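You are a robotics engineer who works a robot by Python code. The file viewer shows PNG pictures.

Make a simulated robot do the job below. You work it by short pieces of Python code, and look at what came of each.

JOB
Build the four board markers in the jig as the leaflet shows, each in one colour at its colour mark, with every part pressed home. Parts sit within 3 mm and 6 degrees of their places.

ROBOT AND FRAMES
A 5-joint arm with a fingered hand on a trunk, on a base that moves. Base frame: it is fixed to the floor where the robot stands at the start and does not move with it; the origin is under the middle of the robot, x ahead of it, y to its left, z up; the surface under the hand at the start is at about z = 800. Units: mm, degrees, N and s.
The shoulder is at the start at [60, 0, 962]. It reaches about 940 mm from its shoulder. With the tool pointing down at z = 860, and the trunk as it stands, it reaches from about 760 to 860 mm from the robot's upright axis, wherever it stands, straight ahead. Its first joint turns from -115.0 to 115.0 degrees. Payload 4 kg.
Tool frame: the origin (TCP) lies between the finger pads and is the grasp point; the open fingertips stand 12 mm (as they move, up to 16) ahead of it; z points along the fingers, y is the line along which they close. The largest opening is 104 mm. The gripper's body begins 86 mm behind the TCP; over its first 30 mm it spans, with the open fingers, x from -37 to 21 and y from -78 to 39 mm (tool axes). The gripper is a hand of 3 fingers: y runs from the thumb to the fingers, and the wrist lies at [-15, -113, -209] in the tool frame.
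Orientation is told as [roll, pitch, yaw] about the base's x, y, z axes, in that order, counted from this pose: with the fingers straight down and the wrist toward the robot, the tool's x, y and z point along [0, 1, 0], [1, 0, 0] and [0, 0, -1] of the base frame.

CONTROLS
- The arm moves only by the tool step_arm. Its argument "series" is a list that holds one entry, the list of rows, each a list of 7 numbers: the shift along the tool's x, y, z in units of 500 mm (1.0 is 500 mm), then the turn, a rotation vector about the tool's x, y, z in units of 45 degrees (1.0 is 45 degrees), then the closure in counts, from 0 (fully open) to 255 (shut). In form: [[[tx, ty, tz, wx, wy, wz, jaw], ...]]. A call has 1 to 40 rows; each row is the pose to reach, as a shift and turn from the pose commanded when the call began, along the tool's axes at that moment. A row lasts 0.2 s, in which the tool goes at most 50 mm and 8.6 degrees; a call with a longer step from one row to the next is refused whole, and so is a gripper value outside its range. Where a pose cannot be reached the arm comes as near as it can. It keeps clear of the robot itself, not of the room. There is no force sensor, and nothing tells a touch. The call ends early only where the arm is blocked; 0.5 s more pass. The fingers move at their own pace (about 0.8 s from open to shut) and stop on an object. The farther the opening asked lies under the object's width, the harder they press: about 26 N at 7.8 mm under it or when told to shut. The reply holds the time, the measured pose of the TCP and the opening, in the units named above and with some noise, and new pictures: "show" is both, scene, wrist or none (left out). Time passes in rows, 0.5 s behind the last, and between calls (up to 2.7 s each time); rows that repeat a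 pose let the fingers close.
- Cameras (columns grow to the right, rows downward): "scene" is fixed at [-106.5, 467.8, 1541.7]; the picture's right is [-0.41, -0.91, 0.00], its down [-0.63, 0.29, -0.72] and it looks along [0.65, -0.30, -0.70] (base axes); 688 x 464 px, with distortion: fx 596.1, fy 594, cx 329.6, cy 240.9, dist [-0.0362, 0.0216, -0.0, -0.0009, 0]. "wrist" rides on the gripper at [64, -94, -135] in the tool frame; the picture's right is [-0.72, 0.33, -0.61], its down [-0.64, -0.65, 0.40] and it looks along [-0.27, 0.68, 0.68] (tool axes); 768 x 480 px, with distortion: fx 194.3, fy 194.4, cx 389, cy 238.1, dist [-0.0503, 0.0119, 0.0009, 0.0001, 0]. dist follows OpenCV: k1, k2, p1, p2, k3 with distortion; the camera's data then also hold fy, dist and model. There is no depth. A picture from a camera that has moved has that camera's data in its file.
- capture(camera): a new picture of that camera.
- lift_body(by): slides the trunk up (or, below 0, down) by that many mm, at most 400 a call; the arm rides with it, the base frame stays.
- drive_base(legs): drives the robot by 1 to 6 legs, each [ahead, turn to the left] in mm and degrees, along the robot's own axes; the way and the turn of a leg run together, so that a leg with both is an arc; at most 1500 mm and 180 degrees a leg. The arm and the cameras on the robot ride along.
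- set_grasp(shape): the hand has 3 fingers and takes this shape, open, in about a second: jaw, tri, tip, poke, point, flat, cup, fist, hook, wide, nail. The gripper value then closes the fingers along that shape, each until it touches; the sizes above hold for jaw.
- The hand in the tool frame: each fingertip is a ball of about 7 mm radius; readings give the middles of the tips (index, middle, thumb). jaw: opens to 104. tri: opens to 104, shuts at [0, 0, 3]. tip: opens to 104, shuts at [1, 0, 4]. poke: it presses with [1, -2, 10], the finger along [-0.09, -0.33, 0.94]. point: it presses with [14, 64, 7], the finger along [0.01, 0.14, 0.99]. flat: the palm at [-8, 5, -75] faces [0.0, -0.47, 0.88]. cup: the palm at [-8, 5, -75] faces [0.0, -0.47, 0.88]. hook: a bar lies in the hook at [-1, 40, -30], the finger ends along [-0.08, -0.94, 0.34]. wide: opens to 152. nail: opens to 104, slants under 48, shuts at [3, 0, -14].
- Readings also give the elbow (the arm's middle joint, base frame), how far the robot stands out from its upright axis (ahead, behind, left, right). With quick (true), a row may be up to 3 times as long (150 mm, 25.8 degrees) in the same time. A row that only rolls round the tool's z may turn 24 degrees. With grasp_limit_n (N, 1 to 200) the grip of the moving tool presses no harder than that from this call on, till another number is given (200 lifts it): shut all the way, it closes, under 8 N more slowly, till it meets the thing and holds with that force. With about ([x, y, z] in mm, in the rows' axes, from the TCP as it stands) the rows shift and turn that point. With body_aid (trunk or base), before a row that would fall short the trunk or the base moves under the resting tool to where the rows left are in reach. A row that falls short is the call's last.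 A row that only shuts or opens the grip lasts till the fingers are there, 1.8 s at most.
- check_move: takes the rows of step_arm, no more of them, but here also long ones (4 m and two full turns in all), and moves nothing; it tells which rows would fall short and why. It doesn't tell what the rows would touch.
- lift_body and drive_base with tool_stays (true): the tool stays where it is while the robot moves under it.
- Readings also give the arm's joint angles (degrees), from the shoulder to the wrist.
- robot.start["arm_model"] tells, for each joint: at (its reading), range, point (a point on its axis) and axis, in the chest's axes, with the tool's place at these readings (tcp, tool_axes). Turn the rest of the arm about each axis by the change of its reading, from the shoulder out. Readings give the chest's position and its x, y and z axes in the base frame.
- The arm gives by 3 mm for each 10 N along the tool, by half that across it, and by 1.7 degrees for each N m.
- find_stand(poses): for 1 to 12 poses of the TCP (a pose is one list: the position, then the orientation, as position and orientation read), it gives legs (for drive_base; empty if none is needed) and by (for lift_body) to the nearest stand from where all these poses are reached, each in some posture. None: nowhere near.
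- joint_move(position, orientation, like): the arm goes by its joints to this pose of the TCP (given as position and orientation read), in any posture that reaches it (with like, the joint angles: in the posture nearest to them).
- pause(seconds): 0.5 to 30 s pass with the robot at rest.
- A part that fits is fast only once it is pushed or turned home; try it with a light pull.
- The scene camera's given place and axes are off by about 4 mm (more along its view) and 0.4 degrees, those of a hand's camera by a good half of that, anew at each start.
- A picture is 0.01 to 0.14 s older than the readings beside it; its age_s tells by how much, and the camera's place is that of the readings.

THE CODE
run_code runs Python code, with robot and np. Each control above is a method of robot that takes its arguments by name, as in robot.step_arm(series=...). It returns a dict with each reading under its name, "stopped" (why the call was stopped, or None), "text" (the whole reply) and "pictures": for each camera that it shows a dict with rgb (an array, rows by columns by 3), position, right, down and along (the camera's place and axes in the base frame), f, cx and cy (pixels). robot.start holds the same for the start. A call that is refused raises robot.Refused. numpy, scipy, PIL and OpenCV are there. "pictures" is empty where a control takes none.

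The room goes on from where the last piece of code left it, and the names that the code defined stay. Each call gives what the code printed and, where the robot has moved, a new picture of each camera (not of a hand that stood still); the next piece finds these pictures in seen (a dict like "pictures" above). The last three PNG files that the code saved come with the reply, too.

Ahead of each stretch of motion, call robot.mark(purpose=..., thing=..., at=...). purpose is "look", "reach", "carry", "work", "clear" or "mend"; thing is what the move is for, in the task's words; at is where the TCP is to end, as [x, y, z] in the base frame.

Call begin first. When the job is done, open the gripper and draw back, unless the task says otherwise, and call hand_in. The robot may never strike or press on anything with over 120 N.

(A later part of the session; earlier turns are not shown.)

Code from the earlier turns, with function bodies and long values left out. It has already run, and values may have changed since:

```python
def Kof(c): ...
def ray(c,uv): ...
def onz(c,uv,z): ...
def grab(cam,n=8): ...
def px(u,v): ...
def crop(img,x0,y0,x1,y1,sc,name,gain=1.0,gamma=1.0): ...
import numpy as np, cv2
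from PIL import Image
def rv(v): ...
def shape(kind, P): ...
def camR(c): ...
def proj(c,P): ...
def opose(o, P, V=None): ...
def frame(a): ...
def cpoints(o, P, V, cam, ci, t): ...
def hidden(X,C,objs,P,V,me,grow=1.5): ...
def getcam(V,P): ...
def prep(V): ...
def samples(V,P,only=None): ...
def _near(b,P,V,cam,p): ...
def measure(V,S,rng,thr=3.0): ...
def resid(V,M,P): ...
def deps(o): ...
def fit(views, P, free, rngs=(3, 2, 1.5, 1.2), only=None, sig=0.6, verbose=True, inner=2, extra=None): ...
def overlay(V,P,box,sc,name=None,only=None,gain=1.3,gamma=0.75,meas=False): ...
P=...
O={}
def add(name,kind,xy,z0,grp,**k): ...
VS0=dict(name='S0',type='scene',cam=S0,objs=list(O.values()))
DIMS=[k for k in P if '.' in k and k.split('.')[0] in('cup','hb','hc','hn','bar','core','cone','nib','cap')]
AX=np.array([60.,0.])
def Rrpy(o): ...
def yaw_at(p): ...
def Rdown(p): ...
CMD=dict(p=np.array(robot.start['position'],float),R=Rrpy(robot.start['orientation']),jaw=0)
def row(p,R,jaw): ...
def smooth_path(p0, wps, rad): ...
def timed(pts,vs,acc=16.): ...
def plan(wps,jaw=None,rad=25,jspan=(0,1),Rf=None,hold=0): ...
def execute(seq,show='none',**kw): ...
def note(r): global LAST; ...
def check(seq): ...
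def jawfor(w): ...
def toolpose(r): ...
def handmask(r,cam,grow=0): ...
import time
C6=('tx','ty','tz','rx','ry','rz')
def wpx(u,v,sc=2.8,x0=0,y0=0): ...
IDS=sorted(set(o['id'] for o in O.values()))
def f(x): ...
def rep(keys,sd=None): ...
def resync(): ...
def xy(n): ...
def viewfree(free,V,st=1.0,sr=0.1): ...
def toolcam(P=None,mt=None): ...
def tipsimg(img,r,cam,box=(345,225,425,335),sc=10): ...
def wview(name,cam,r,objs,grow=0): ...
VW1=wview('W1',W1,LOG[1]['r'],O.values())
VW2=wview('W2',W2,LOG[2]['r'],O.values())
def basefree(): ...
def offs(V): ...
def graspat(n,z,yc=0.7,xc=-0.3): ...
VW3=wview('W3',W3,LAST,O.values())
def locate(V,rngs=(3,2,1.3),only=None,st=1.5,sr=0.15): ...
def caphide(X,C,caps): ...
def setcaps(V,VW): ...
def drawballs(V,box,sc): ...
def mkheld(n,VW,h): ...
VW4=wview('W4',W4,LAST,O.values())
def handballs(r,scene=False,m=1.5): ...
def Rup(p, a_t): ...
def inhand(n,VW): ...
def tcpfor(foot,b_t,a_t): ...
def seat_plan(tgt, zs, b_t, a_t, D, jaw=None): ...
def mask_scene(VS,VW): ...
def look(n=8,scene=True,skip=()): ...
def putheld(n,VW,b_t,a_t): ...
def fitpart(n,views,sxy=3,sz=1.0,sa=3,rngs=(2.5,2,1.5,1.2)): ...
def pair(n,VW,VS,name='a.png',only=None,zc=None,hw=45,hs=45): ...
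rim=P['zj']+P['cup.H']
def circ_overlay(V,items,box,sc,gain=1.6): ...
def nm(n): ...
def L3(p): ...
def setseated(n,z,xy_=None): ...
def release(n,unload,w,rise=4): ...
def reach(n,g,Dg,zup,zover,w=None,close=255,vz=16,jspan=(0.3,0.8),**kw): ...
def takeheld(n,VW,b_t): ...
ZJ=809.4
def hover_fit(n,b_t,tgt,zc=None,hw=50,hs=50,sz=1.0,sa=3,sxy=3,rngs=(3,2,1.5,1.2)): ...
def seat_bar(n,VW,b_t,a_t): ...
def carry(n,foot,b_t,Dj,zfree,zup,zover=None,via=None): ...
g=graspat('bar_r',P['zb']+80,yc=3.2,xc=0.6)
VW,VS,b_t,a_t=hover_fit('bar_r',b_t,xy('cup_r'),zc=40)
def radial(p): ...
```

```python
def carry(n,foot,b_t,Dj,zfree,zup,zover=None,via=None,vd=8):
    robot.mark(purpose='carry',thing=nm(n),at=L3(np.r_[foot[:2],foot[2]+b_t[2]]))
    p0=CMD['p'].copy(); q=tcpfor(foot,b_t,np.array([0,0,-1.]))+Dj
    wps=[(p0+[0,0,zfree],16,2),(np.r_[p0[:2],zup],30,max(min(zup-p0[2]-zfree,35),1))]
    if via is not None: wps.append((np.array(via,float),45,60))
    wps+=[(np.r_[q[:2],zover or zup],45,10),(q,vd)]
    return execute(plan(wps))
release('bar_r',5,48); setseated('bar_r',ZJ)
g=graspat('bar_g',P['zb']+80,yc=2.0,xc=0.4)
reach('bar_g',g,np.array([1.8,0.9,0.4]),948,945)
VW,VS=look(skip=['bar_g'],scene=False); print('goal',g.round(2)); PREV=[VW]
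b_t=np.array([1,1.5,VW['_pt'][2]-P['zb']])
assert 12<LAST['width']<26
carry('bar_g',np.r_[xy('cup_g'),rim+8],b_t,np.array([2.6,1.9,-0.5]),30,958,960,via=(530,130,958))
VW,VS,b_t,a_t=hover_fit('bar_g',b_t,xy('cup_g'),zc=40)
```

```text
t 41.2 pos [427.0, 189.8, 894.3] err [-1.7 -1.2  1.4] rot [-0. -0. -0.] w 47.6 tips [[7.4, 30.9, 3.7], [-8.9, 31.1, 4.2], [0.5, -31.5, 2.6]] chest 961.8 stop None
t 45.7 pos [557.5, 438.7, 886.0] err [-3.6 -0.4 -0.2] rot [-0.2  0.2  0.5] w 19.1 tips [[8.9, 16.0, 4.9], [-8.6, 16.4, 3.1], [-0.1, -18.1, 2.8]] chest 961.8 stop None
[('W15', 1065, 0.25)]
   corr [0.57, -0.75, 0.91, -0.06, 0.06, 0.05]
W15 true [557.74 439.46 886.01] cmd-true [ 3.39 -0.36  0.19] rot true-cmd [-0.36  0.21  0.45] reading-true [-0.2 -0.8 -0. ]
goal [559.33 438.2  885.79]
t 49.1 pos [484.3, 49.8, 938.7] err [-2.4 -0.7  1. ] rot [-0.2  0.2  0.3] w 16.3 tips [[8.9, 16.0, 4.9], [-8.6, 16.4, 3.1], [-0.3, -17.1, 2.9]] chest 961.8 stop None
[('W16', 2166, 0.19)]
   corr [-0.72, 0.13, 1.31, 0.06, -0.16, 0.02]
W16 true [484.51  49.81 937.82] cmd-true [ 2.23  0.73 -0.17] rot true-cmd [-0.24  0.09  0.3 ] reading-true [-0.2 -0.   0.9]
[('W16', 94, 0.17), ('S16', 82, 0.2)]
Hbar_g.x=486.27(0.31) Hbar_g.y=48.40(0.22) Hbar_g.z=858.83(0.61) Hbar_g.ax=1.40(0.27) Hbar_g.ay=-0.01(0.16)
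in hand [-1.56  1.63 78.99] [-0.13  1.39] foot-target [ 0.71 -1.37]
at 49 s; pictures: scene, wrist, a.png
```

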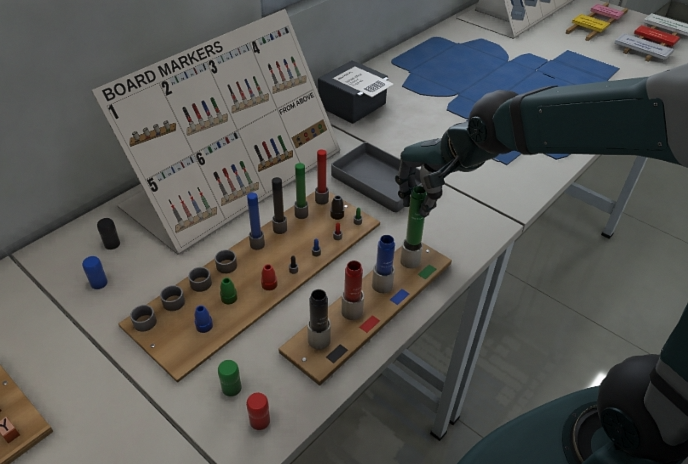

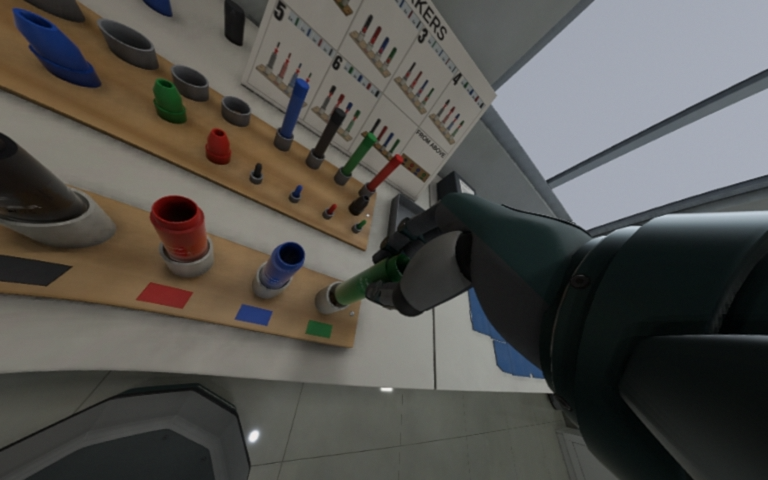

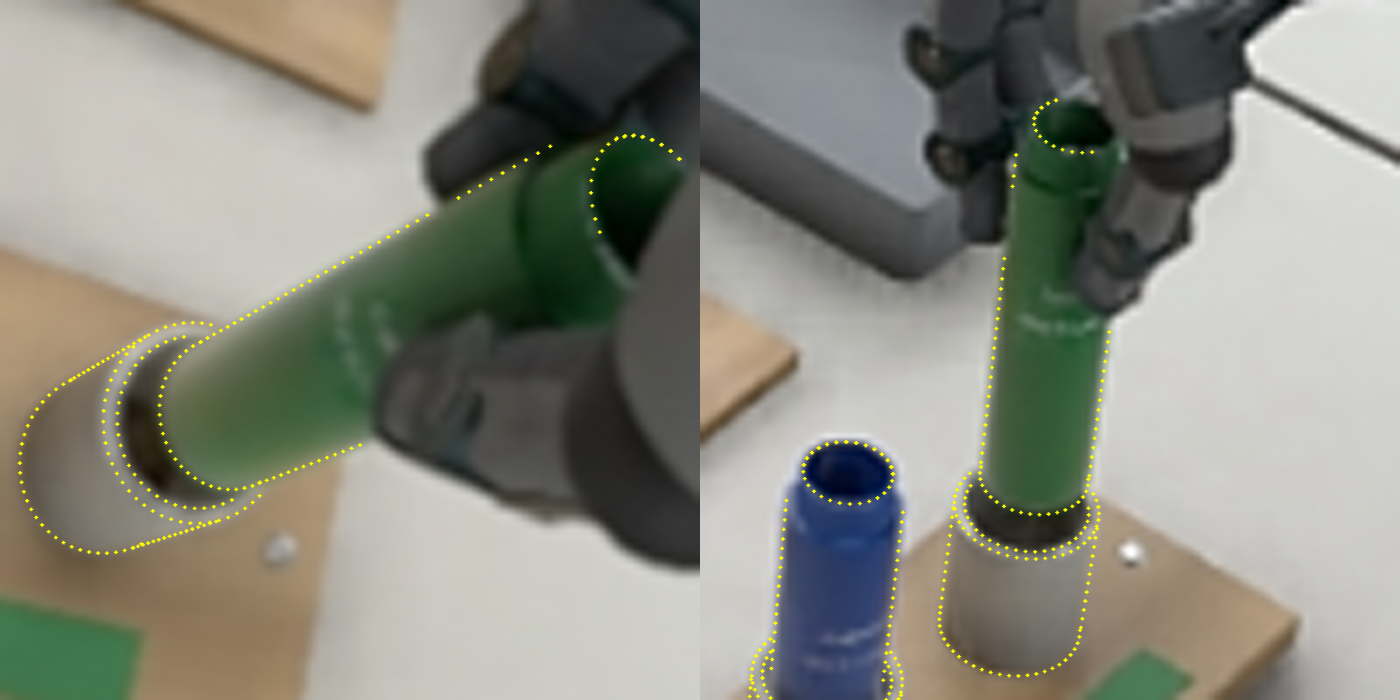

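```python
def vsync(VW):
    getcam(VW,P); CMD['p']=VW['_pt'].copy(); CMD['R']=VW['_Rt'].copy(); VW['cp']=CMD['p'].copy(); VW['cR']=CMD['R'].copy(); VW['D']=np.zeros(3)
vsync(VW); b_t,a_t=inhand('bar_g',VW)
V,S=seat_bar('bar_g',VW,b_t,a_t)
```

```text
t 51.4 pos [482.7, 50.7, 888.4] err [ 0.8 -0.5  6.1] rot [ 0.2 -0.6 -0.3] w 16.8 tips [[7.6, 14.3, 4.2], [-9.5, 14.9, 3.2], [-0.3, -17.1, 2.9]] chest 962.2 stop None
[('W17', 1982, 0.2)]
   corr [-1.16, 0.49, 0.06, 0.05, -0.25, 0.05]
W17 true [482.44  50.91 887.32] cmd-true [-0.57  0.26 -5.  ] rot true-cmd [ 0.22 -0.69 -0.26] reading-true [ 0.3 -0.2  1.1]
deflection [ 0.57 -0.26  5.  ] foot by hand [486.1  49.5 808.4]
[('W17', 35, 0.18), ('S17', 27, 0.11)]
Hbar_g.x=485.72(1.83) Hbar_g.y=50.19(0.88) Hbar_g.z=810.03(1.38) Hbar_g.ax=-0.15(1.17) Hbar_g.ay=-0.44(0.63)
at 51 s; pictures: scene, wrist, a.png
```

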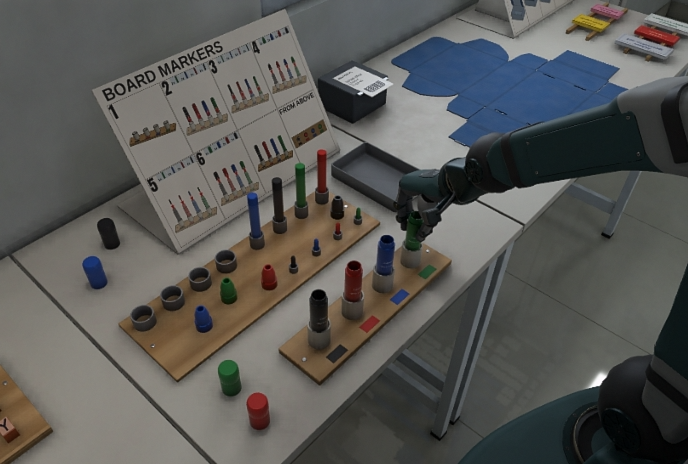

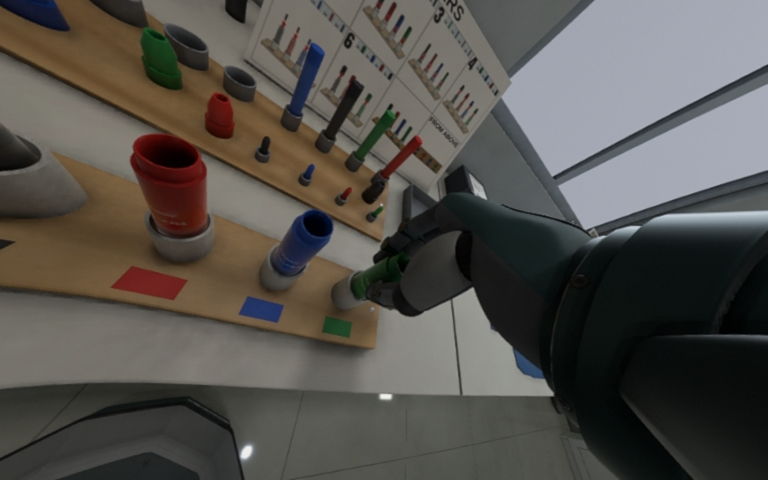

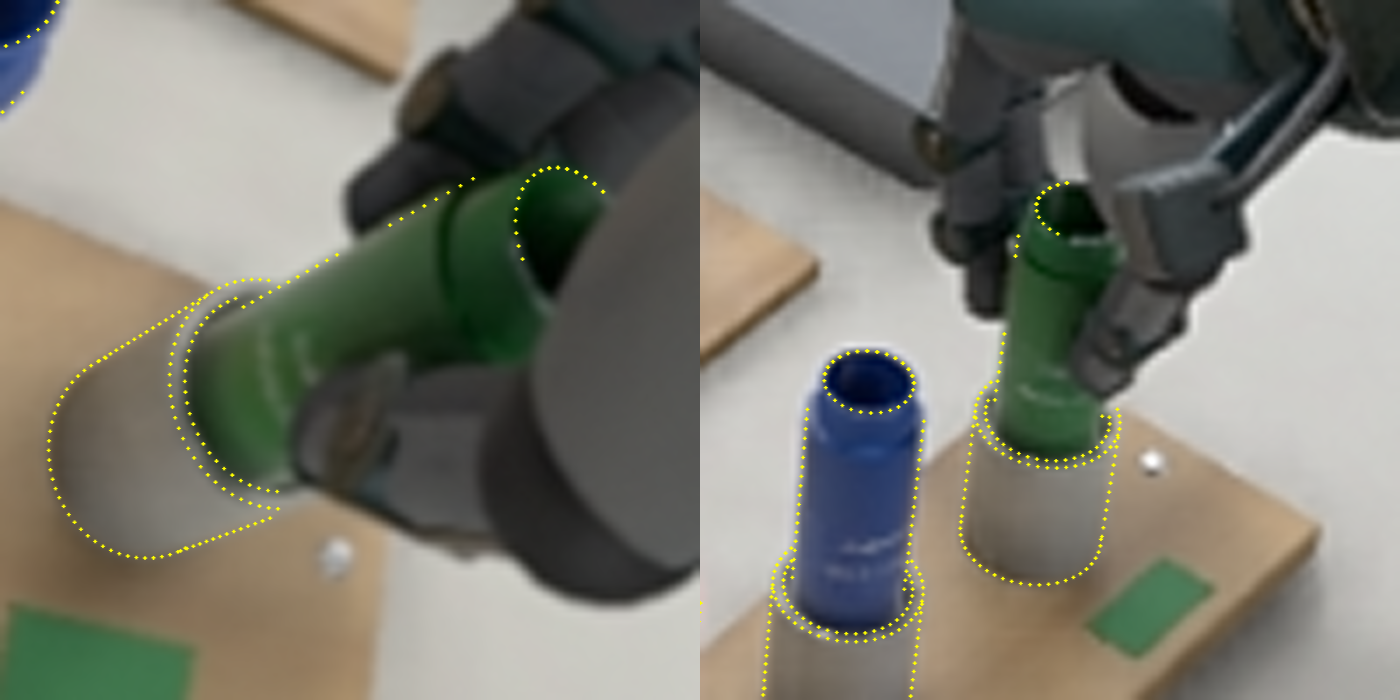

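```python
release('bar_g',5,44); setseated('bar_g',ZJ)
ZC=P['zb']+P['core.H']; print(ZC)
g=graspat('core_r',ZC-6,yc=2.0,xc=0.0)
reach('core_r',g,np.array([0,0,0.]),948,945,w=38)
VW,VS=look(skip=['core_r']); print('goal',g.round(2)); PREV=[VW,VS]
b_t=np.array([0,2.0,VW['_pt'][2]-P['zb']]); 
for V in PREV:
    for o in V['objs']:
        if o['name']=='core_r': o.pop('nofit')
pair('core_r',VW,VS,zc=70,hw=50,hs=50)
```

```text
t 53.1 pos [483.1, 50.7, 892.8] err [ 1.2 -0.5  1.5] rot [ 0.3 -0.2 -0.3] w 44.4 tips [[8.8, 28.7, 4.4], [-8.6, 28.8, 3.9], [0.1, -29.7, 2.2]] chest 962.1 stop None
918.6109085568262
t 57.2 pos [694.9, 120.4, 913.9] err [-0.2 -1.2  1.3] rot [-0.   0.1 -0.2] w 9.0 tips [[8.8, 10.8, 3.8], [-8.3, 10.7, 3.6], [0.3, -13.6, 2.8]] chest 962.1 stop None
[('W18', 917, 0.53)]
   corr [1.28, 0.07, 0.91, -0.07, 0.4, -0.0]
W18 true [694.47 120.41 914.92] cmd-true [ 0.59  1.17 -2.31] rot true-cmd [-0.18  0.53 -0.12] reading-true [ 0.4 -0.  -1. ]
goal [695.06 121.58 912.61]
at 57 s; pictures: scene, wrist, a.png
```

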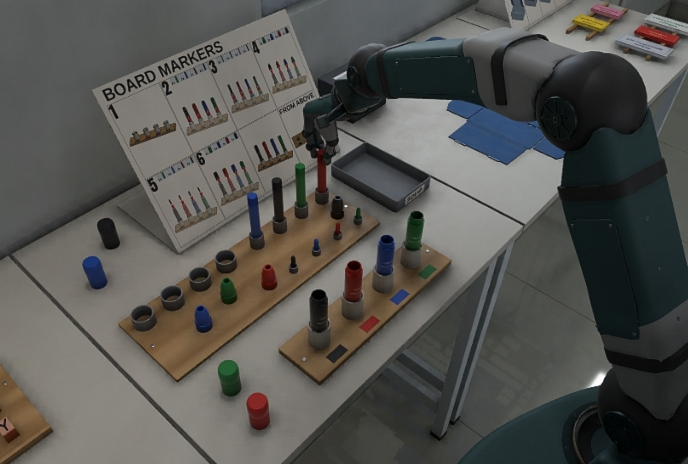

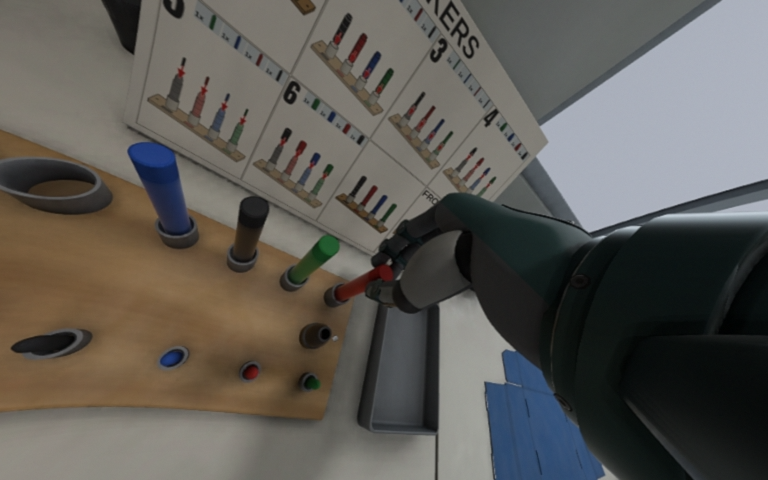

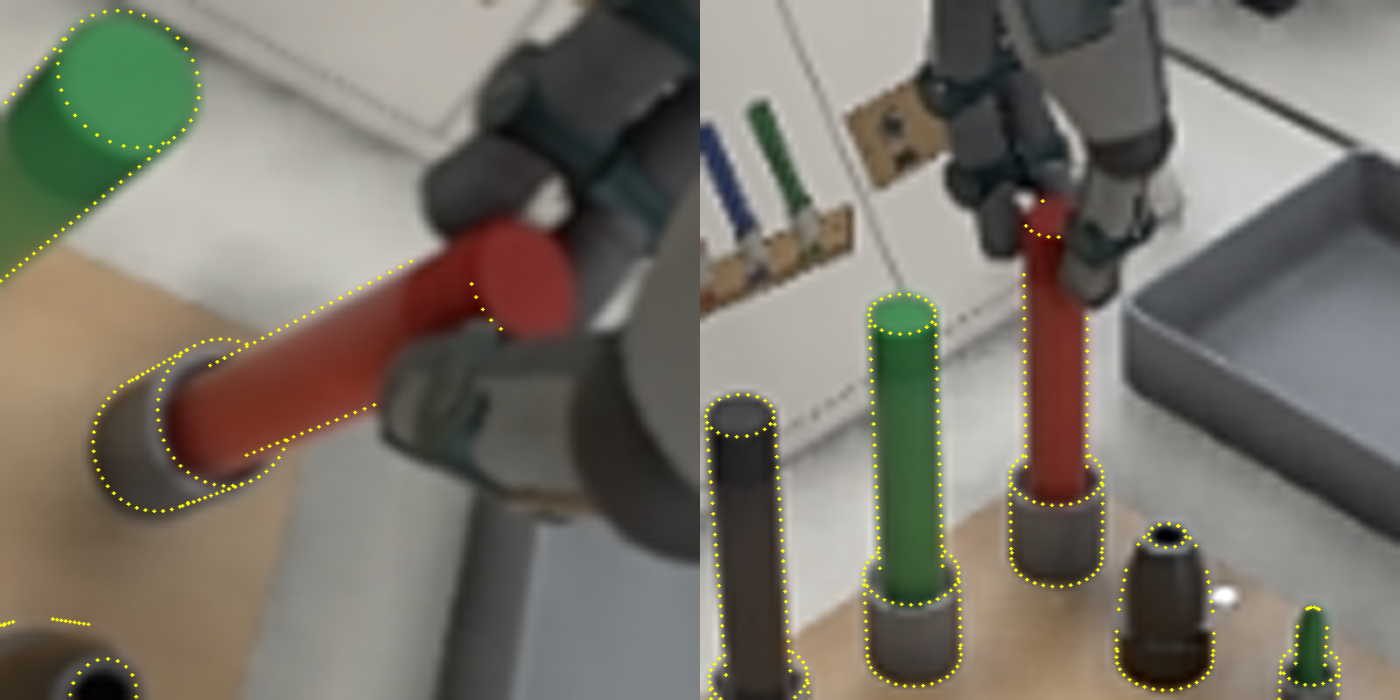

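```python
VW18,VS18=VW,VS
for V_ in PREV:
    for o in V_['objs']:
        if o['name']=='core_r': o['nofit']=True
print(V['name'],S['name'])
def jfree(fr,n,sxy=0.4,sa=1.0,sz=0.5):
    i=O[n]['id']; c=xy('cup_'+n.split('_')[1])
    fr.update({i+'.x':(c[0],sxy),i+'.y':(c[1],sxy),i+'.ax':(0,sa),i+'.ay':(0,sa),i+'.z':(None,sz)}); return fr
BA=[VS0,VW1,VW2,VW3,VW4,VW18,VS18]
fr=basefree()
for V_ in BA:
    if V_['type']=='wrist': viewfree(fr,V_,0.9,0.1)
for c in 'krbg': jfree(fr,'bar_'+c,sxy=0.6)
for o in VW4['objs']:
    if o['name']=='bar_b': o['nofit']=True
old=dict(P)
t=time.time(); sd=fit(BA,P,fr,rngs=(2,1.5,1.2)); print(time.time()-t)
rep(DIMS+['zt','zb','zj'])
for k in('scene','wrist','W1','W2','W3','W4','W18'): rep([k+'.'+s for s in C6],sd)
print({i:(round(P[i+'.x']-old[i+'.x'],1),round(P[i+'.y']-old[i+'.y'],1)) for i in IDS})
for c in 'krbg': rep(['Jbar_%s.%s'%(c,s) for s in('x','y','z','ax','ay')],sd)
offs(VW18)
overlay(VW18,P,(0,120,400,420),3.4,'a.png')
# rectified leaflet
cam=getcam(VW18,P); cs=getcam(VS0,P)
A=onz(cs,(179.5,253),P['zt'])[0]; B=onz(cs,(340,151.5),P['zt'])[0]; ex=(B-A)/np.linalg.norm(B-A)
d=ray(cs,(92,89))[0]; tt=((A-cs['position'])@ex)/(d@ex); C=cs['position']+tt*d; print('leaflet',A.round(),B.round(),C.round())
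Wd=np.linalg.norm(B-A); Hd=np.linalg.norm(C-A); ey=(C-A)/Hd; sc=3.6
uu,vv=np.meshgrid(np.arange(int(Wd*sc))/sc,Hd-np.arange(int(Hd*sc))/sc)
q=proj(cam,A+uu.reshape(-1,1)*ex+vv.reshape(-1,1)*ey).reshape(*uu.shape,2).astype(np.float32)
im=cv2.remap(VW18['cam']['rgb'].astype(np.float32),q[...,0],q[...,1],cv2.INTER_CUBIC)
Image.fromarray(np.clip(im*1.6,0,255).astype(np.uint8)).save('b.png')
```

```text
S18 S17
[('S0', 2488, 0.14), ('W1', 1991, 0.16), ('W2', 1918, 0.2), ('W3', 1988, 0.21), ('W4', 1911, 0.16), ('W18', 1006, 0.46), ('S18', 2216, 0.14)]
21.9946928024292
cup.R=17.06 cup.H=40.03 cup.Ri=14.69 hb.R=17.02 hb.H=24.38 hc.R=12.20 hc.H=28.56 hn.R=7.35 hn.H=15.18 bar.R=12.71 bar.Hs=98.50 bar.Rn=9.73 bar.H=105.43 bar.Ri=9.65 core.R=8.17 core.H=112.77 cone.R=12.75 cone.H1=12.18 cone.R2=12.90 cone.R3=10.02 cone.H2=33.33 cone.Rt=4.90 cone.H=42.39 cone.Ri=4.78 nib.R=3.83 nib.H1=31.73 nib.Rt=1.24 nib.H=34.50 cap.R=13.78 cap.H1=45.00 cap.Rt=12.59 cap.H=51.40 zt=798.72 zb=806.26 zj=810.51
scene.tx=-2.28(1.34) scene.ty=-5.41(0.76) scene.tz=6.19(1.73) scene.rx=-0.11(0.04) scene.ry=0.06(0.09) scene.rz=-0.53(0.08)
wrist.tx=-0.13(0.57) wrist.ty=0.09(0.53) wrist.tz=0.70(1.10) wrist.rx=-0.08(0.08) wrist.ry=-0.10(0.07) wrist.rz=-0.37(0.09)
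W1.tx=-0.47(0.49) W1.ty=-0.32(0.47) W1.tz=-0.35(0.42) W1.rx=0.02(0.05) W1.ry=-0.01(0.06) W1.rz=-0.01(0.05)
W2.tx=-0.35(0.47) W2.ty=0.02(0.48) W2.tz=-0.10(0.40) W2.rx=0.02(0.05) W2.ry=-0.13(0.05) W2.rz=0.08(0.05)
W3.tx=0.87(0.47) W3.ty=-0.48(0.48) W3.tz=-0.49(0.39) W3.rx=0.05(0.05) W3.ry=-0.07(0.05) W3.rz=0.08(0.05)
W4.tx=-0.76(0.46) W4.ty=0.81(0.48) W4.tz=-0.30(0.42) W4.rx=0.00(0.05) W4.ry=-0.01(0.05) W4.rz=-0.02(0.05)
W18.tx=0.76(0.49) W18.ty=0.12(0.44) W18.tz=0.99(0.41) W18.rx=-0.05(0.06) W18.ry=0.25(0.06) W18.rz=-0.09(0.05)
{'cap_b': (np.float64(-1.1), np.float64(-0.8)), 'cap_g': (np.float64(-0.3), np.float64(-0.3)), 'cap_k': (np.float64(-1.5), np.float64(-0.7)), 'cap_r': (np.float64(-0.2), np.float64(-0.3)), 'cone_b': (np.float64(-0.6), np.float64(-0.4)), 'cone_g': (np.float64(-0.8), np.float64(-0.2)), 'cone_k': (np.float64(-1.0), np.float64(0.2)), 'cone_r': (np.float64(-0.8), np.float64(-0.0)), 'cup_b': (np.float64(-0.6), np.float64(0.4)), 'cup_g': (np.float64(-0.7), np.float64(0.5)), 'cup_k': (np.float64(-0.5), np.float64(0.1)), 'cup_r': (np.float64(-0.5), np.float64(0.2)), 'hb_b': (np.float64(-1.0), np.float64(-0.2)), 'hb_g': (np.float64(-0.8), np.float64(-0.5)), 'hb_k': (np.float64(-0.9), np.float64(-0.3)), 'hb_r': (np.float64(-0.8), np.float64(-0.6)), 'hc_b': (np.float64(-1.1), np.float64(-0.0)), 'hc_g': (np.float64(-1.2), np.float64(0.1)), 'hc_k': (np.float64(-1.2), np.float64(0.1)), 'hc_r': (np.float64(-1.3), np.float64(0.3)), 'hn_b': (np.float64(-0.8), np.float64(0.3)), 'hn_g': (np.float64(-0.9), np.float64(0.4)), 'hn_k': (np.float64(-0.8), np.float64(0.2)), 'hn_r': (np.float64(-0.8), np.float64(0.3))}
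Jbar_k.x=396.28(0.55) Jbar_k.y=257.25(0.47) Jbar_k.z=809.41(0.48) Jbar_k.ax=0.23(0.47) Jbar_k.ay=-0.02(0.33)
Jbar_r.x=426.09(0.55) Jbar_r.y=188.18(0.48) Jbar_r.z=809.40(0.48) Jbar_r.ax=0.48(0.47) Jbar_r.ay=0.08(0.35)
Jbar_b.x=455.68(0.54) Jbar_b.y=118.81(0.49) Jbar_b.z=809.35(0.48) Jbar_b.ax=0.33(0.48) Jbar_b.ay=0.01(0.38)
Jbar_g.x=485.59(0.54) Jbar_g.y=49.75(0.51) Jbar_g.z=809.42(0.48) Jbar_g.ax=0.28(0.49) Jbar_g.ay=-0.10(0.41)
W18 true [693.95 120.46 915.  ] cmd-true [ 1.11  1.11 -2.39] rot true-cmd [-0.16  0.38 -0.2 ] reading-true [ 0.9 -0.1 -1.1]
leaflet [673. 403. 799.] [834.  19. 799.] [ 816.  463. 1059.]
at 57 s; pictures: a.png, b.png
```

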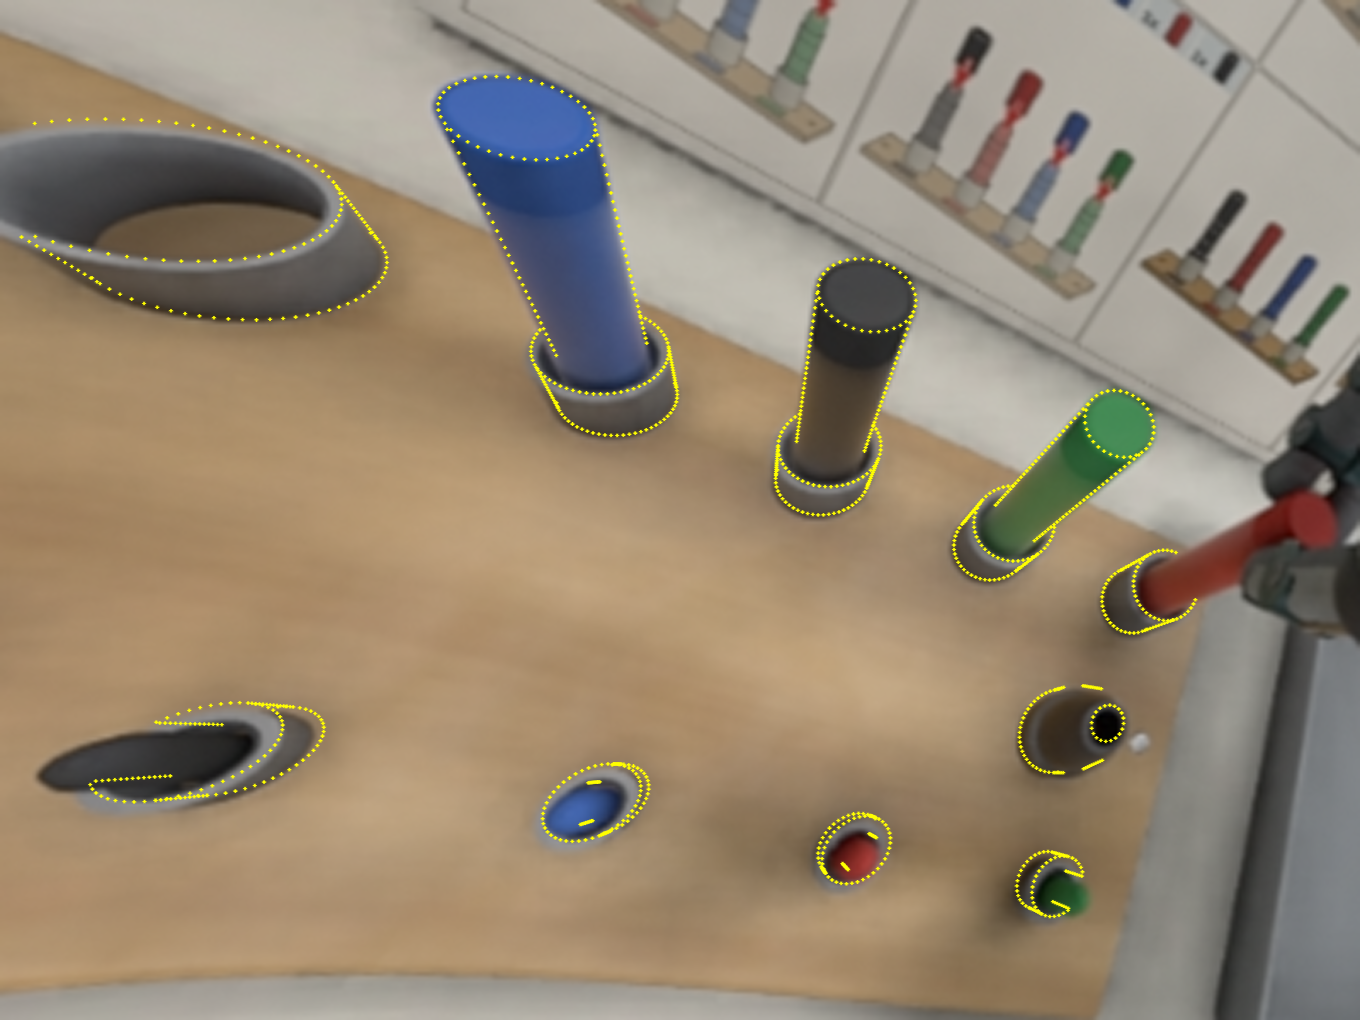

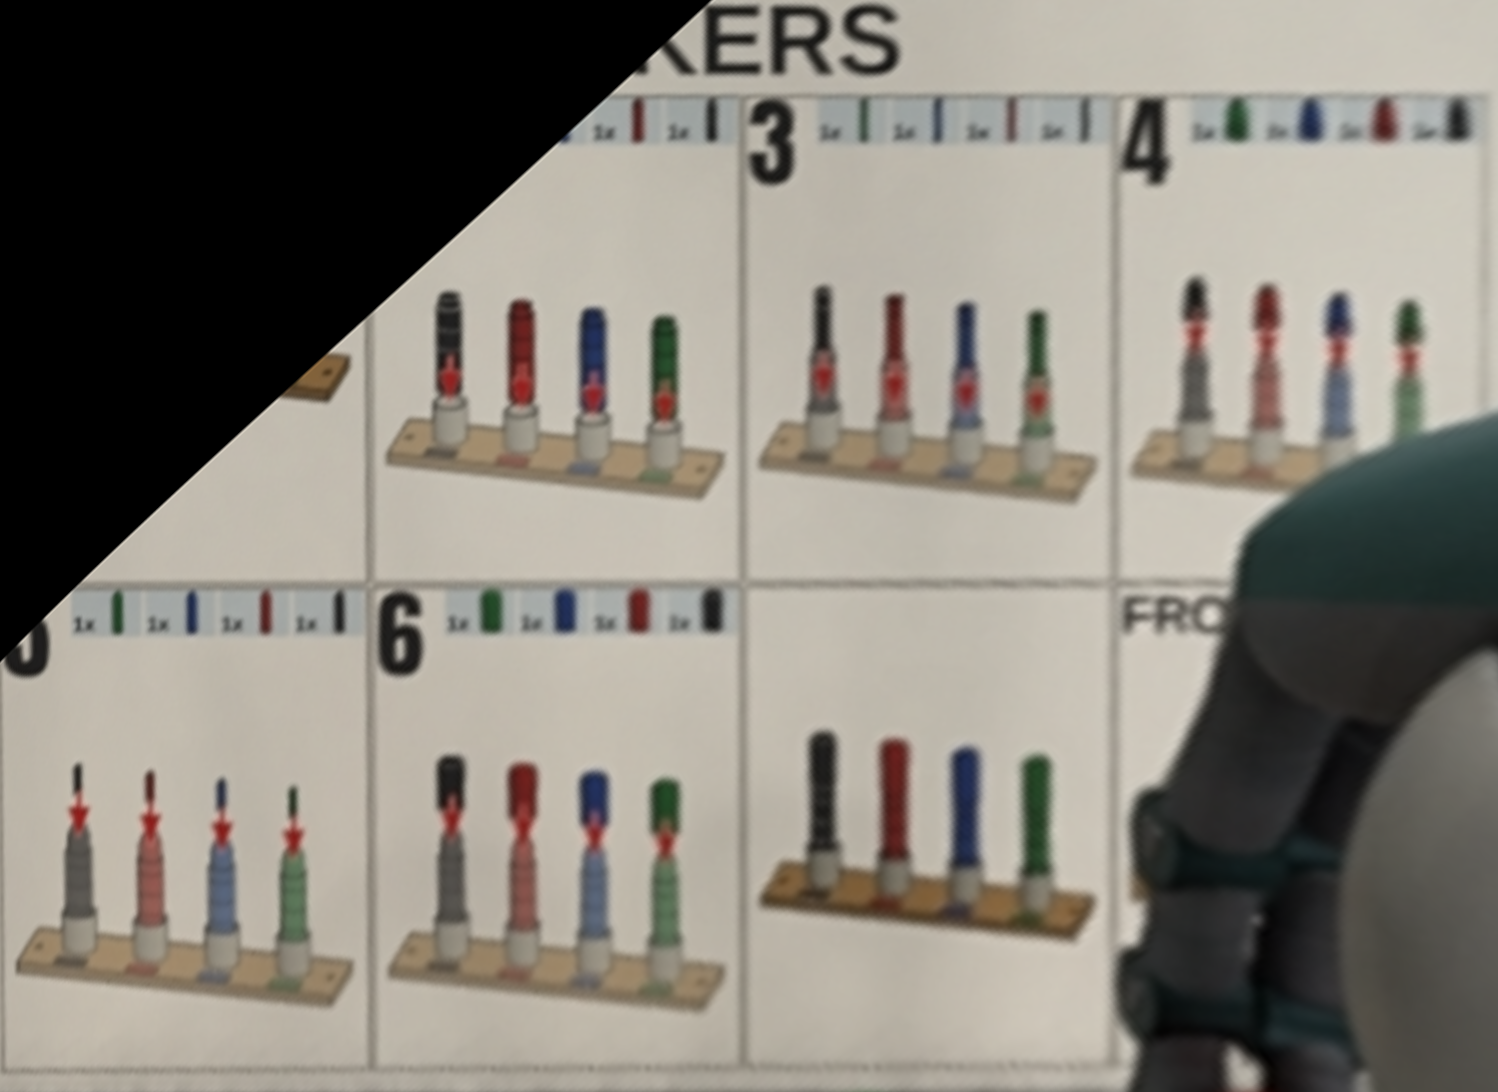

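```python
src=open('vis.py').read()
src=src.replace("f=c['f'],fy=c['fy'],cx=c['cx']+P.get(k+'.cx',0),cy=c['cy']+P.get(k+'.cy',0),dist=c['dist'])",
 "f=c['f']*(1+P.get(k+'.f',0)/100),fy=c['fy']*(1+P.get(k+'.f',0)/100),cx=c['cx']+P.get(k+'.cx',0),cy=c['cy']+P.get(k+'.cy',0),dist=np.asarray(c['dist'])+np.array([P.get(k+'.k1',0),P.get(k+'.k2',0),P.get(k+'.p1',0),P.get(k+'.p2',0),0])/100)")
open('vis.py','w').write(src); exec(src)
Pbak=dict(P)
# relocate W18 without the nibs, then look at the nib row alone
for s in C6: P['W18.'+s]=0.
locate(VW18,only=[o['name'] for o in VW18['objs'] if o['kind'] not in('nib','hn','hb')],sr=0.1)
for c in 'krbg': P['hn_%s.x'%c]-=1.2; P['hn_%s.y'%c]-=0.3
P['hn.H']+=1;P['nib.H']+=1;P['nib.H1']+=1
fr=basefree()
for V_ in BA:
    if V_['type']=='wrist': viewfree(fr,V_,0.9,0.1)
for c in 'krbg': jfree(fr,'bar_'+c,sxy=0.6,sz=2)
fr.update({'wrist.f':(0,0.5),'wrist.cx':(0,1),'wrist.cy':(0,1),'wrist.k1':(0,0.3),'wrist.k2':(0,0.1),'wrist.p1':(0,0.1),'wrist.p2':(0,0.1),'scene.f':(0,0.5),'scene.k1':(0,0.5)})
old=dict(P)
t=time.time(); sd=fit(BA,P,fr,rngs=(3,2,1.5,1.2)); print(time.time()-t)
rep(DIMS+['zt','zb','zj'])
for k in('scene','wrist','W1','W2','W3','W4','W18'): rep([k+'.'+s for s in C6],sd)
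rep([k for k in fr if k.split('.')[-1] in('f','cx','cy','k1','k2','p1','p2')],sd)
print({i:(float(round(P[i+'.x']-Pbak[i+'.x'],1)),float(round(P[i+'.y']-Pbak[i+'.y'],1))) for i in IDS})
offs(VW18)
overlay(VW18,P,(0,120,400,420),3.4,'a.png')
```

```text
[('W18', 746, 0.42)]
   corr [1.54, 0.55, 0.45, 0.05, -0.06, 0.07]
W18 true [694.73 120.9  914.47] cmd-true [ 0.33  0.68 -1.85] rot true-cmd [-0.06  0.06 -0.04] reading-true [ 0.2 -0.5 -0.6]
[('S0', 2490, 0.14), ('W1', 2003, 0.18), ('W2', 1882, 0.22), ('W3', 1941, 0.23), ('W4', 1919, 0.17), ('W18', 1145, 0.29), ('S18', 2240, 0.15)]
37.76619577407837
cup.R=17.05 cup.H=39.97 cup.Ri=14.68 hb.R=16.84 hb.H=24.48 hc.R=12.34 hc.H=28.59 hn.R=6.81 hn.H=14.86 bar.R=12.71 bar.Hs=98.50 bar.Rn=9.73 bar.H=105.55 bar.Ri=9.66 core.R=8.20 core.H=112.55 cone.R=12.73 cone.H1=12.20 cone.R2=13.00 cone.R3=9.89 cone.H2=33.84 cone.Rt=4.90 cone.H=42.45 cone.Ri=4.79 nib.R=4.14 nib.H1=32.73 nib.Rt=1.08 nib.H=35.23 cap.R=13.77 cap.H1=45.00 cap.Rt=12.58 cap.H=51.36 zt=799.78 zb=807.01 zj=811.11
scene.tx=-2.54(1.40) scene.ty=-4.84(1.00) scene.tz=8.24(3.12) scene.rx=-0.08(0.05) scene.ry=0.08(0.09) scene.rz=-0.45(0.08)
wrist.tx=-0.51(0.61) wrist.ty=0.04(0.54) wrist.tz=0.58(1.12) wrist.rx=-0.02(0.10) wrist.ry=-0.13(0.09) wrist.rz=-0.30(0.09)
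W1.tx=-0.83(0.50) W1.ty=-0.31(0.48) W1.tz=-0.58(0.43) W1.rx=-0.02(0.05) W1.ry=0.04(0.06) W1.rz=-0.06(0.05)
W2.tx=-0.60(0.47) W2.ty=-0.06(0.48) W2.tz=0.30(0.41) W2.rx=-0.03(0.05) W2.ry=-0.06(0.05) W2.rz=0.05(0.05)
W3.tx=0.61(0.47) W3.ty=-0.59(0.48) W3.tz=-0.03(0.40) W3.rx=-0.00(0.05) W3.ry=-0.01(0.05) W3.rz=0.06(0.05)
W4.tx=-0.84(0.48) W4.ty=0.94(0.48) W4.tz=-0.54(0.42) W4.rx=-0.02(0.05) W4.ry=0.06(0.06) W4.rz=-0.03(0.05)
W18.tx=1.53(0.50) W18.ty=0.37(0.45) W18.tz=0.35(0.42) W18.rx=0.05(0.05) W18.ry=-0.03(0.06) W18.rz=0.02(0.05)
wrist.f=-0.19(0.10) wrist.cx=-0.60(0.34) wrist.cy=-0.12(0.26) wrist.k1=0.04(0.05) wrist.k2=-0.02(0.02) wrist.p1=0.03(0.02) wrist.p2=0.00(0.03) scene.f=-0.27(0.29) scene.k1=-0.12(0.37)
{'cap_b': (-0.3, -0.1), 'cap_g': (-0.5, 0.2), 'cap_k': (-0.1, -0.1), 'cap_r': (-0.4, 0.3), 'cone_b': (-0.5, 0.1), 'cone_g': (-0.5, 0.1), 'cone_k': (-0.6, 0.2), 'cone_r': (-0.5, 0.0), 'cup_b': (-0.5, 0.2), 'cup_g': (-0.7, 0.2), 'cup_k': (-0.4, 0.2), 'cup_r': (-0.4, 0.2), 'hb_b': (-0.5, -0.1), 'hb_g': (-0.5, -0.0), 'hb_k': (-0.5, -0.1), 'hb_r': (-0.5, 0.1), 'hc_b': (-0.2, -0.1), 'hc_g': (-0.5, -0.0), 'hc_k': (-0.4, -0.1), 'hc_r': (-0.3, -0.2), 'hn_b': (-1.3, 0.0), 'hn_g': (-1.4, 0.4), 'hn_k': (-0.9, -0.1), 'hn_r': (-1.7, 0.4)}
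W18 true [694.72 120.72 914.37] cmd-true [ 0.34  0.86 -1.76] rot true-cmd [-0.06  0.1  -0.1 ] reading-true [ 0.2 -0.3 -0.5]
at 57 s; pictures: a.png
```

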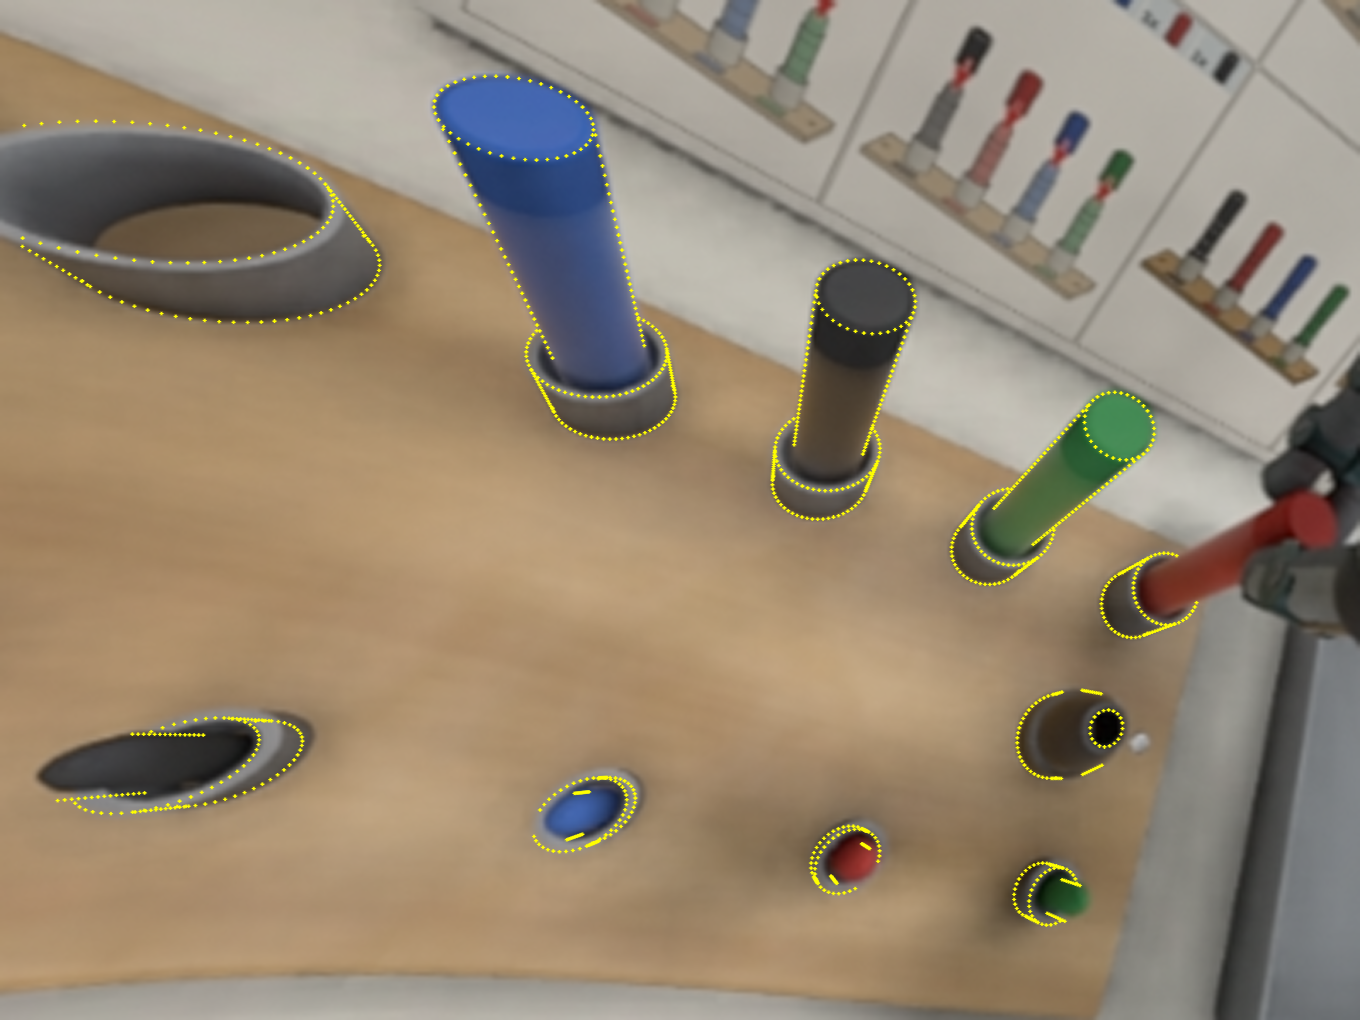

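```python
src=open('vis.py').read()
src=src.replace("""s=[(g('R'),0,g('R'),g('H'))]; return s,s,[(g('R'),0),(g('R'),g('H'))]
    if kind=='bar':""","""s=[(g('R'),0,g('R'),g('H'))]; return s,s,[(g('R'),0),(g('R'),g('H')),(g('Ri'),g('H'))]
    if kind=='bar':""")
src=src.replace("POL={","FRONT={('hb',1),('hc',1),('hn',1)}\nPOL={('hb',1):-1,('hc',1):-1,('hn',1):-1,('hb',2):1,('hc',2):1,('hn',2):1,")
src=src.replace("""                if (o['kind'],ci[1]) in BACK:""","""                if (o['kind'],ci[1]) in FRONT:
                    rr=(X-(p+a*cc[ci[1]][1]))/cc[ci[1]][0]; dd=cam['position']-X; dd/=np.linalg.norm(dd,axis=1,keepdims=True); ok&=(rr*dd).sum(1)>0.2
                if (o['kind'],ci[1]) in BACK:""")
# rounded nib tip as a ball
src=src.replace("""s=[(g('R'),0,g('R'),g('H1')),(g('R'),g('H1'),g('Rt'),g('H'))]
        return s,s,[(g('R'),0),(g('Rt'),g('H'))]""","""s=[(g('R'),0,g('R'),g('H1')),(g('R'),g('H1'),g('Rt'),g('H'))]
        return s,s+[(g('Rt'),g('H'),-1,0)],[(g('R'),0)]""")
src=src.replace("""    r1,z1,r2,z2=si[ci[1]]
    d=cam['position']-p; dz=d@a; du""","""    r1,z1,r2,z2=si[ci[1]]
    if r2==-1:
        c=p+a*z1; d=cam['position']-c; d/=np.linalg.norm(d); e=a-d*(a@d); e/=np.linalg.norm(e); f=np.cross(d,e); th=ci[2]*t*1.0
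        return c+r1*(np.cos(th)[:,None]*e+np.sin(th)[:,None]*f)
    d=cam['position']-p; dz=d@a; du""")
src=src.replace("""            n=int(np.clip((s[3]-s[1])*sc*0.7/1.3,2,40))""","""            n=int(np.clip((s[3]-s[1])*sc*0.7/1.3,2,40)) if s[2]!=-1 else 3""")
src=src.replace("""                if abs((r1+(r2-r1)/(z2-z1)*(dz-z1))/D)>0.9: continue""","""                if r2==-1:
                    if D<0.35*abs(dz): continue
                elif abs((r1+(r2-r1)/(z2-z1)*(dz-z1))/D)>0.9: continue""")
open('vis.py','w').write(src); exec(src)
P.update(Pbak)
for k in list(P):
    if k.split('.')[-1] in('f','cx','cy','k1','k2','p1','p2'): P[k]=0.
P.update({'hb.R':17.5,'hb.Ri':15.0,'hc.R':12.7,'hc.Ri':10.3,'hn.R':7.6,'hn.Ri':5.0,'hb.H':23.5,'hc.H':28,'hn.H':14,'nib.H1':28,'nib.H':33.5,'nib.Rt':2.7,'nib.R':3.9})
for s,v in zip(C6,[1.5,0.4,0.4,0.05,-0.04,0.03]): P['W18.'+s]=v
DIMS+=['hb.Ri','hc.Ri','hn.Ri']
fr=basefree()
for V_ in BA:
    if V_['type']=='wrist': viewfree(fr,V_,0.9,0.1)
for c in 'krbg': jfree(fr,'bar_'+c,sxy=0.6,sz=2)
fr.update({'wrist.cx':(0,0.5),'wrist.cy':(0,0.5)})
for k in('nib.H1','bar.Hs','cap.H1','cone.H1','cone.H2'): fr.pop(k)
t=time.time(); sd=fit(BA,P,fr,rngs=(2.5,2,1.5,1.2)); print(time.time()-t)
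rep(DIMS+['zt','zb','zj','wrist.cx','wrist.cy'])
for k in('scene','wrist','W1','W2','W3','W4','W18'): rep([k+'.'+s for s in C6],sd)
print({i:(float(round(P[i+'.x']-Pbak[i+'.x'],1)),float(round(P[i+'.y']-Pbak[i+'.y'],1))) for i in IDS})
for c in 'krbg': rep(['Jbar_%s.%s'%(c,s) for s in('x','y','z','ax','ay')]); print(xy('cup_'+c).round(2))
offs(VW18)
overlay(VW18,P,(0,120,400,420),3.4,'a.png'); overlay(VW1,P,(150,100,370,235),6,'b.png')
```

```text
[('S0', 2619, 0.13), ('W1', 2155, 0.15), ('W2', 2093, 0.15), ('W3', 2181, 0.15), ('W4', 2006, 0.16), ('W18', 1327, 0.14), ('S18', 2398, 0.13)]
44.03917050361633
cup.R=17.09 cup.H=40.10 cup.Ri=14.71 hb.R=17.55 hb.H=21.94 hc.R=12.79 hc.H=26.14 hn.R=7.80 hn.H=11.82 bar.R=12.75 bar.Hs=98.50 bar.Rn=9.75 bar.H=105.30 bar.Ri=9.67 core.R=8.22 core.H=112.43 cone.R=12.87 cone.H1=12.18 cone.R2=12.94 cone.R3=9.97 cone.H2=33.33 cone.Rt=4.88 cone.H=42.17 cone.Ri=4.80 nib.R=3.94 nib.H1=28.00 nib.Rt=2.56 nib.H=32.13 cap.R=13.80 cap.H1=45.00 cap.Rt=12.76 cap.H=51.41 hb.Ri=15.52 hc.Ri=10.76 hn.Ri=5.73 zt=798.14 zb=806.21 zj=810.15 wrist.cx=-0.17 wrist.cy=-0.51
scene.tx=-3.64(1.37) scene.ty=-5.67(0.91) scene.tz=4.16(1.76) scene.rx=-0.15(0.04) scene.ry=0.14(0.09) scene.rz=-0.54(0.08)
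wrist.tx=-0.35(0.61) wrist.ty=-0.25(0.54) wrist.tz=0.76(1.11) wrist.rx=0.00(0.09) wrist.ry=-0.12(0.07) wrist.rz=-0.36(0.09)
W1.tx=-0.83(0.50) W1.ty=-0.53(0.47) W1.tz=-0.16(0.42) W1.rx=-0.03(0.05) W1.ry=0.05(0.05) W1.rz=-0.06(0.05)
W2.tx=-0.54(0.47) W2.ty=0.25(0.48) W2.tz=0.17(0.40) W2.rx=-0.01(0.05) W2.ry=-0.04(0.05) W2.rz=0.06(0.05)
W3.tx=0.63(0.47) W3.ty=-0.32(0.48) W3.tz=-0.38(0.40) W3.rx=0.01(0.05) W3.ry=0.01(0.05) W3.rz=0.06(0.05)
W4.tx=-1.08(0.47) W4.ty=0.84(0.48) W4.tz=-0.20(0.42) W4.rx=-0.03(0.05) W4.ry=0.01(0.05) W4.rz=-0.03(0.05)
W18.tx=1.78(0.49) W18.ty=0.30(0.45) W18.tz=0.32(0.40) W18.rx=0.04(0.05) W18.ry=-0.00(0.05) W18.rz=0.02(0.05)
{'cap_b': (0.1, 0.7), 'cap_g': (-0.4, 0.7), 'cap_k': (0.4, 0.5), 'cap_r': (-0.4, 0.6), 'cone_b': (-0.3, 0.5), 'cone_g': (-0.1, 0.3), 'cone_k': (-0.0, 0.1), 'cone_r': (-0.1, 0.2), 'cup_b': (-0.2, -0.1), 'cup_g': (-0.2, -0.3), 'cup_k': (-0.3, 0.3), 'cup_r': (-0.2, 0.1), 'hb_b': (0.1, 0.3), 'hb_g': (-0.1, 0.6), 'hb_k': (0.0, 0.5), 'hb_r': (-0.1, 0.8), 'hc_b': (0.3, 0.1), 'hc_g': (0.3, -0.1), 'hc_k': (0.3, -0.0), 'hc_r': (0.6, -0.3), 'hn_b': (-0.0, -0.2), 'hn_g': (0.0, -0.4), 'hn_k': (-0.1, -0.0), 'hn_r': (-0.1, -0.2)}
Jbar_k.x=395.87 Jbar_k.y=257.42 Jbar_k.z=809.51 Jbar_k.ax=0.29 Jbar_k.ay=0.11
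[395.61 257.62]
Jbar_r.x=425.56 Jbar_r.y=188.39 Jbar_r.z=809.59 Jbar_r.ax=0.57 Jbar_r.ay=0.09
[425.28 188.46]
Jbar_b.x=455.08 Jbar_b.y=119.07 Jbar_b.z=809.31 Jbar_b.ax=0.58 Jbar_b.ay=-0.18
[455.   119.25]
Jbar_g.x=484.80 Jbar_g.y=50.11 Jbar_g.z=810.04 Jbar_g.ax=0.31 Jbar_g.ay=-0.23
[484.68  50.04]
W18 true [694.97 120.64 914.33] cmd-true [ 0.09  0.94 -1.72] rot true-cmd [-0.07  0.12 -0.09] reading-true [-0.1 -0.2 -0.4]
at 57 s; pictures: a.png, b.png
```

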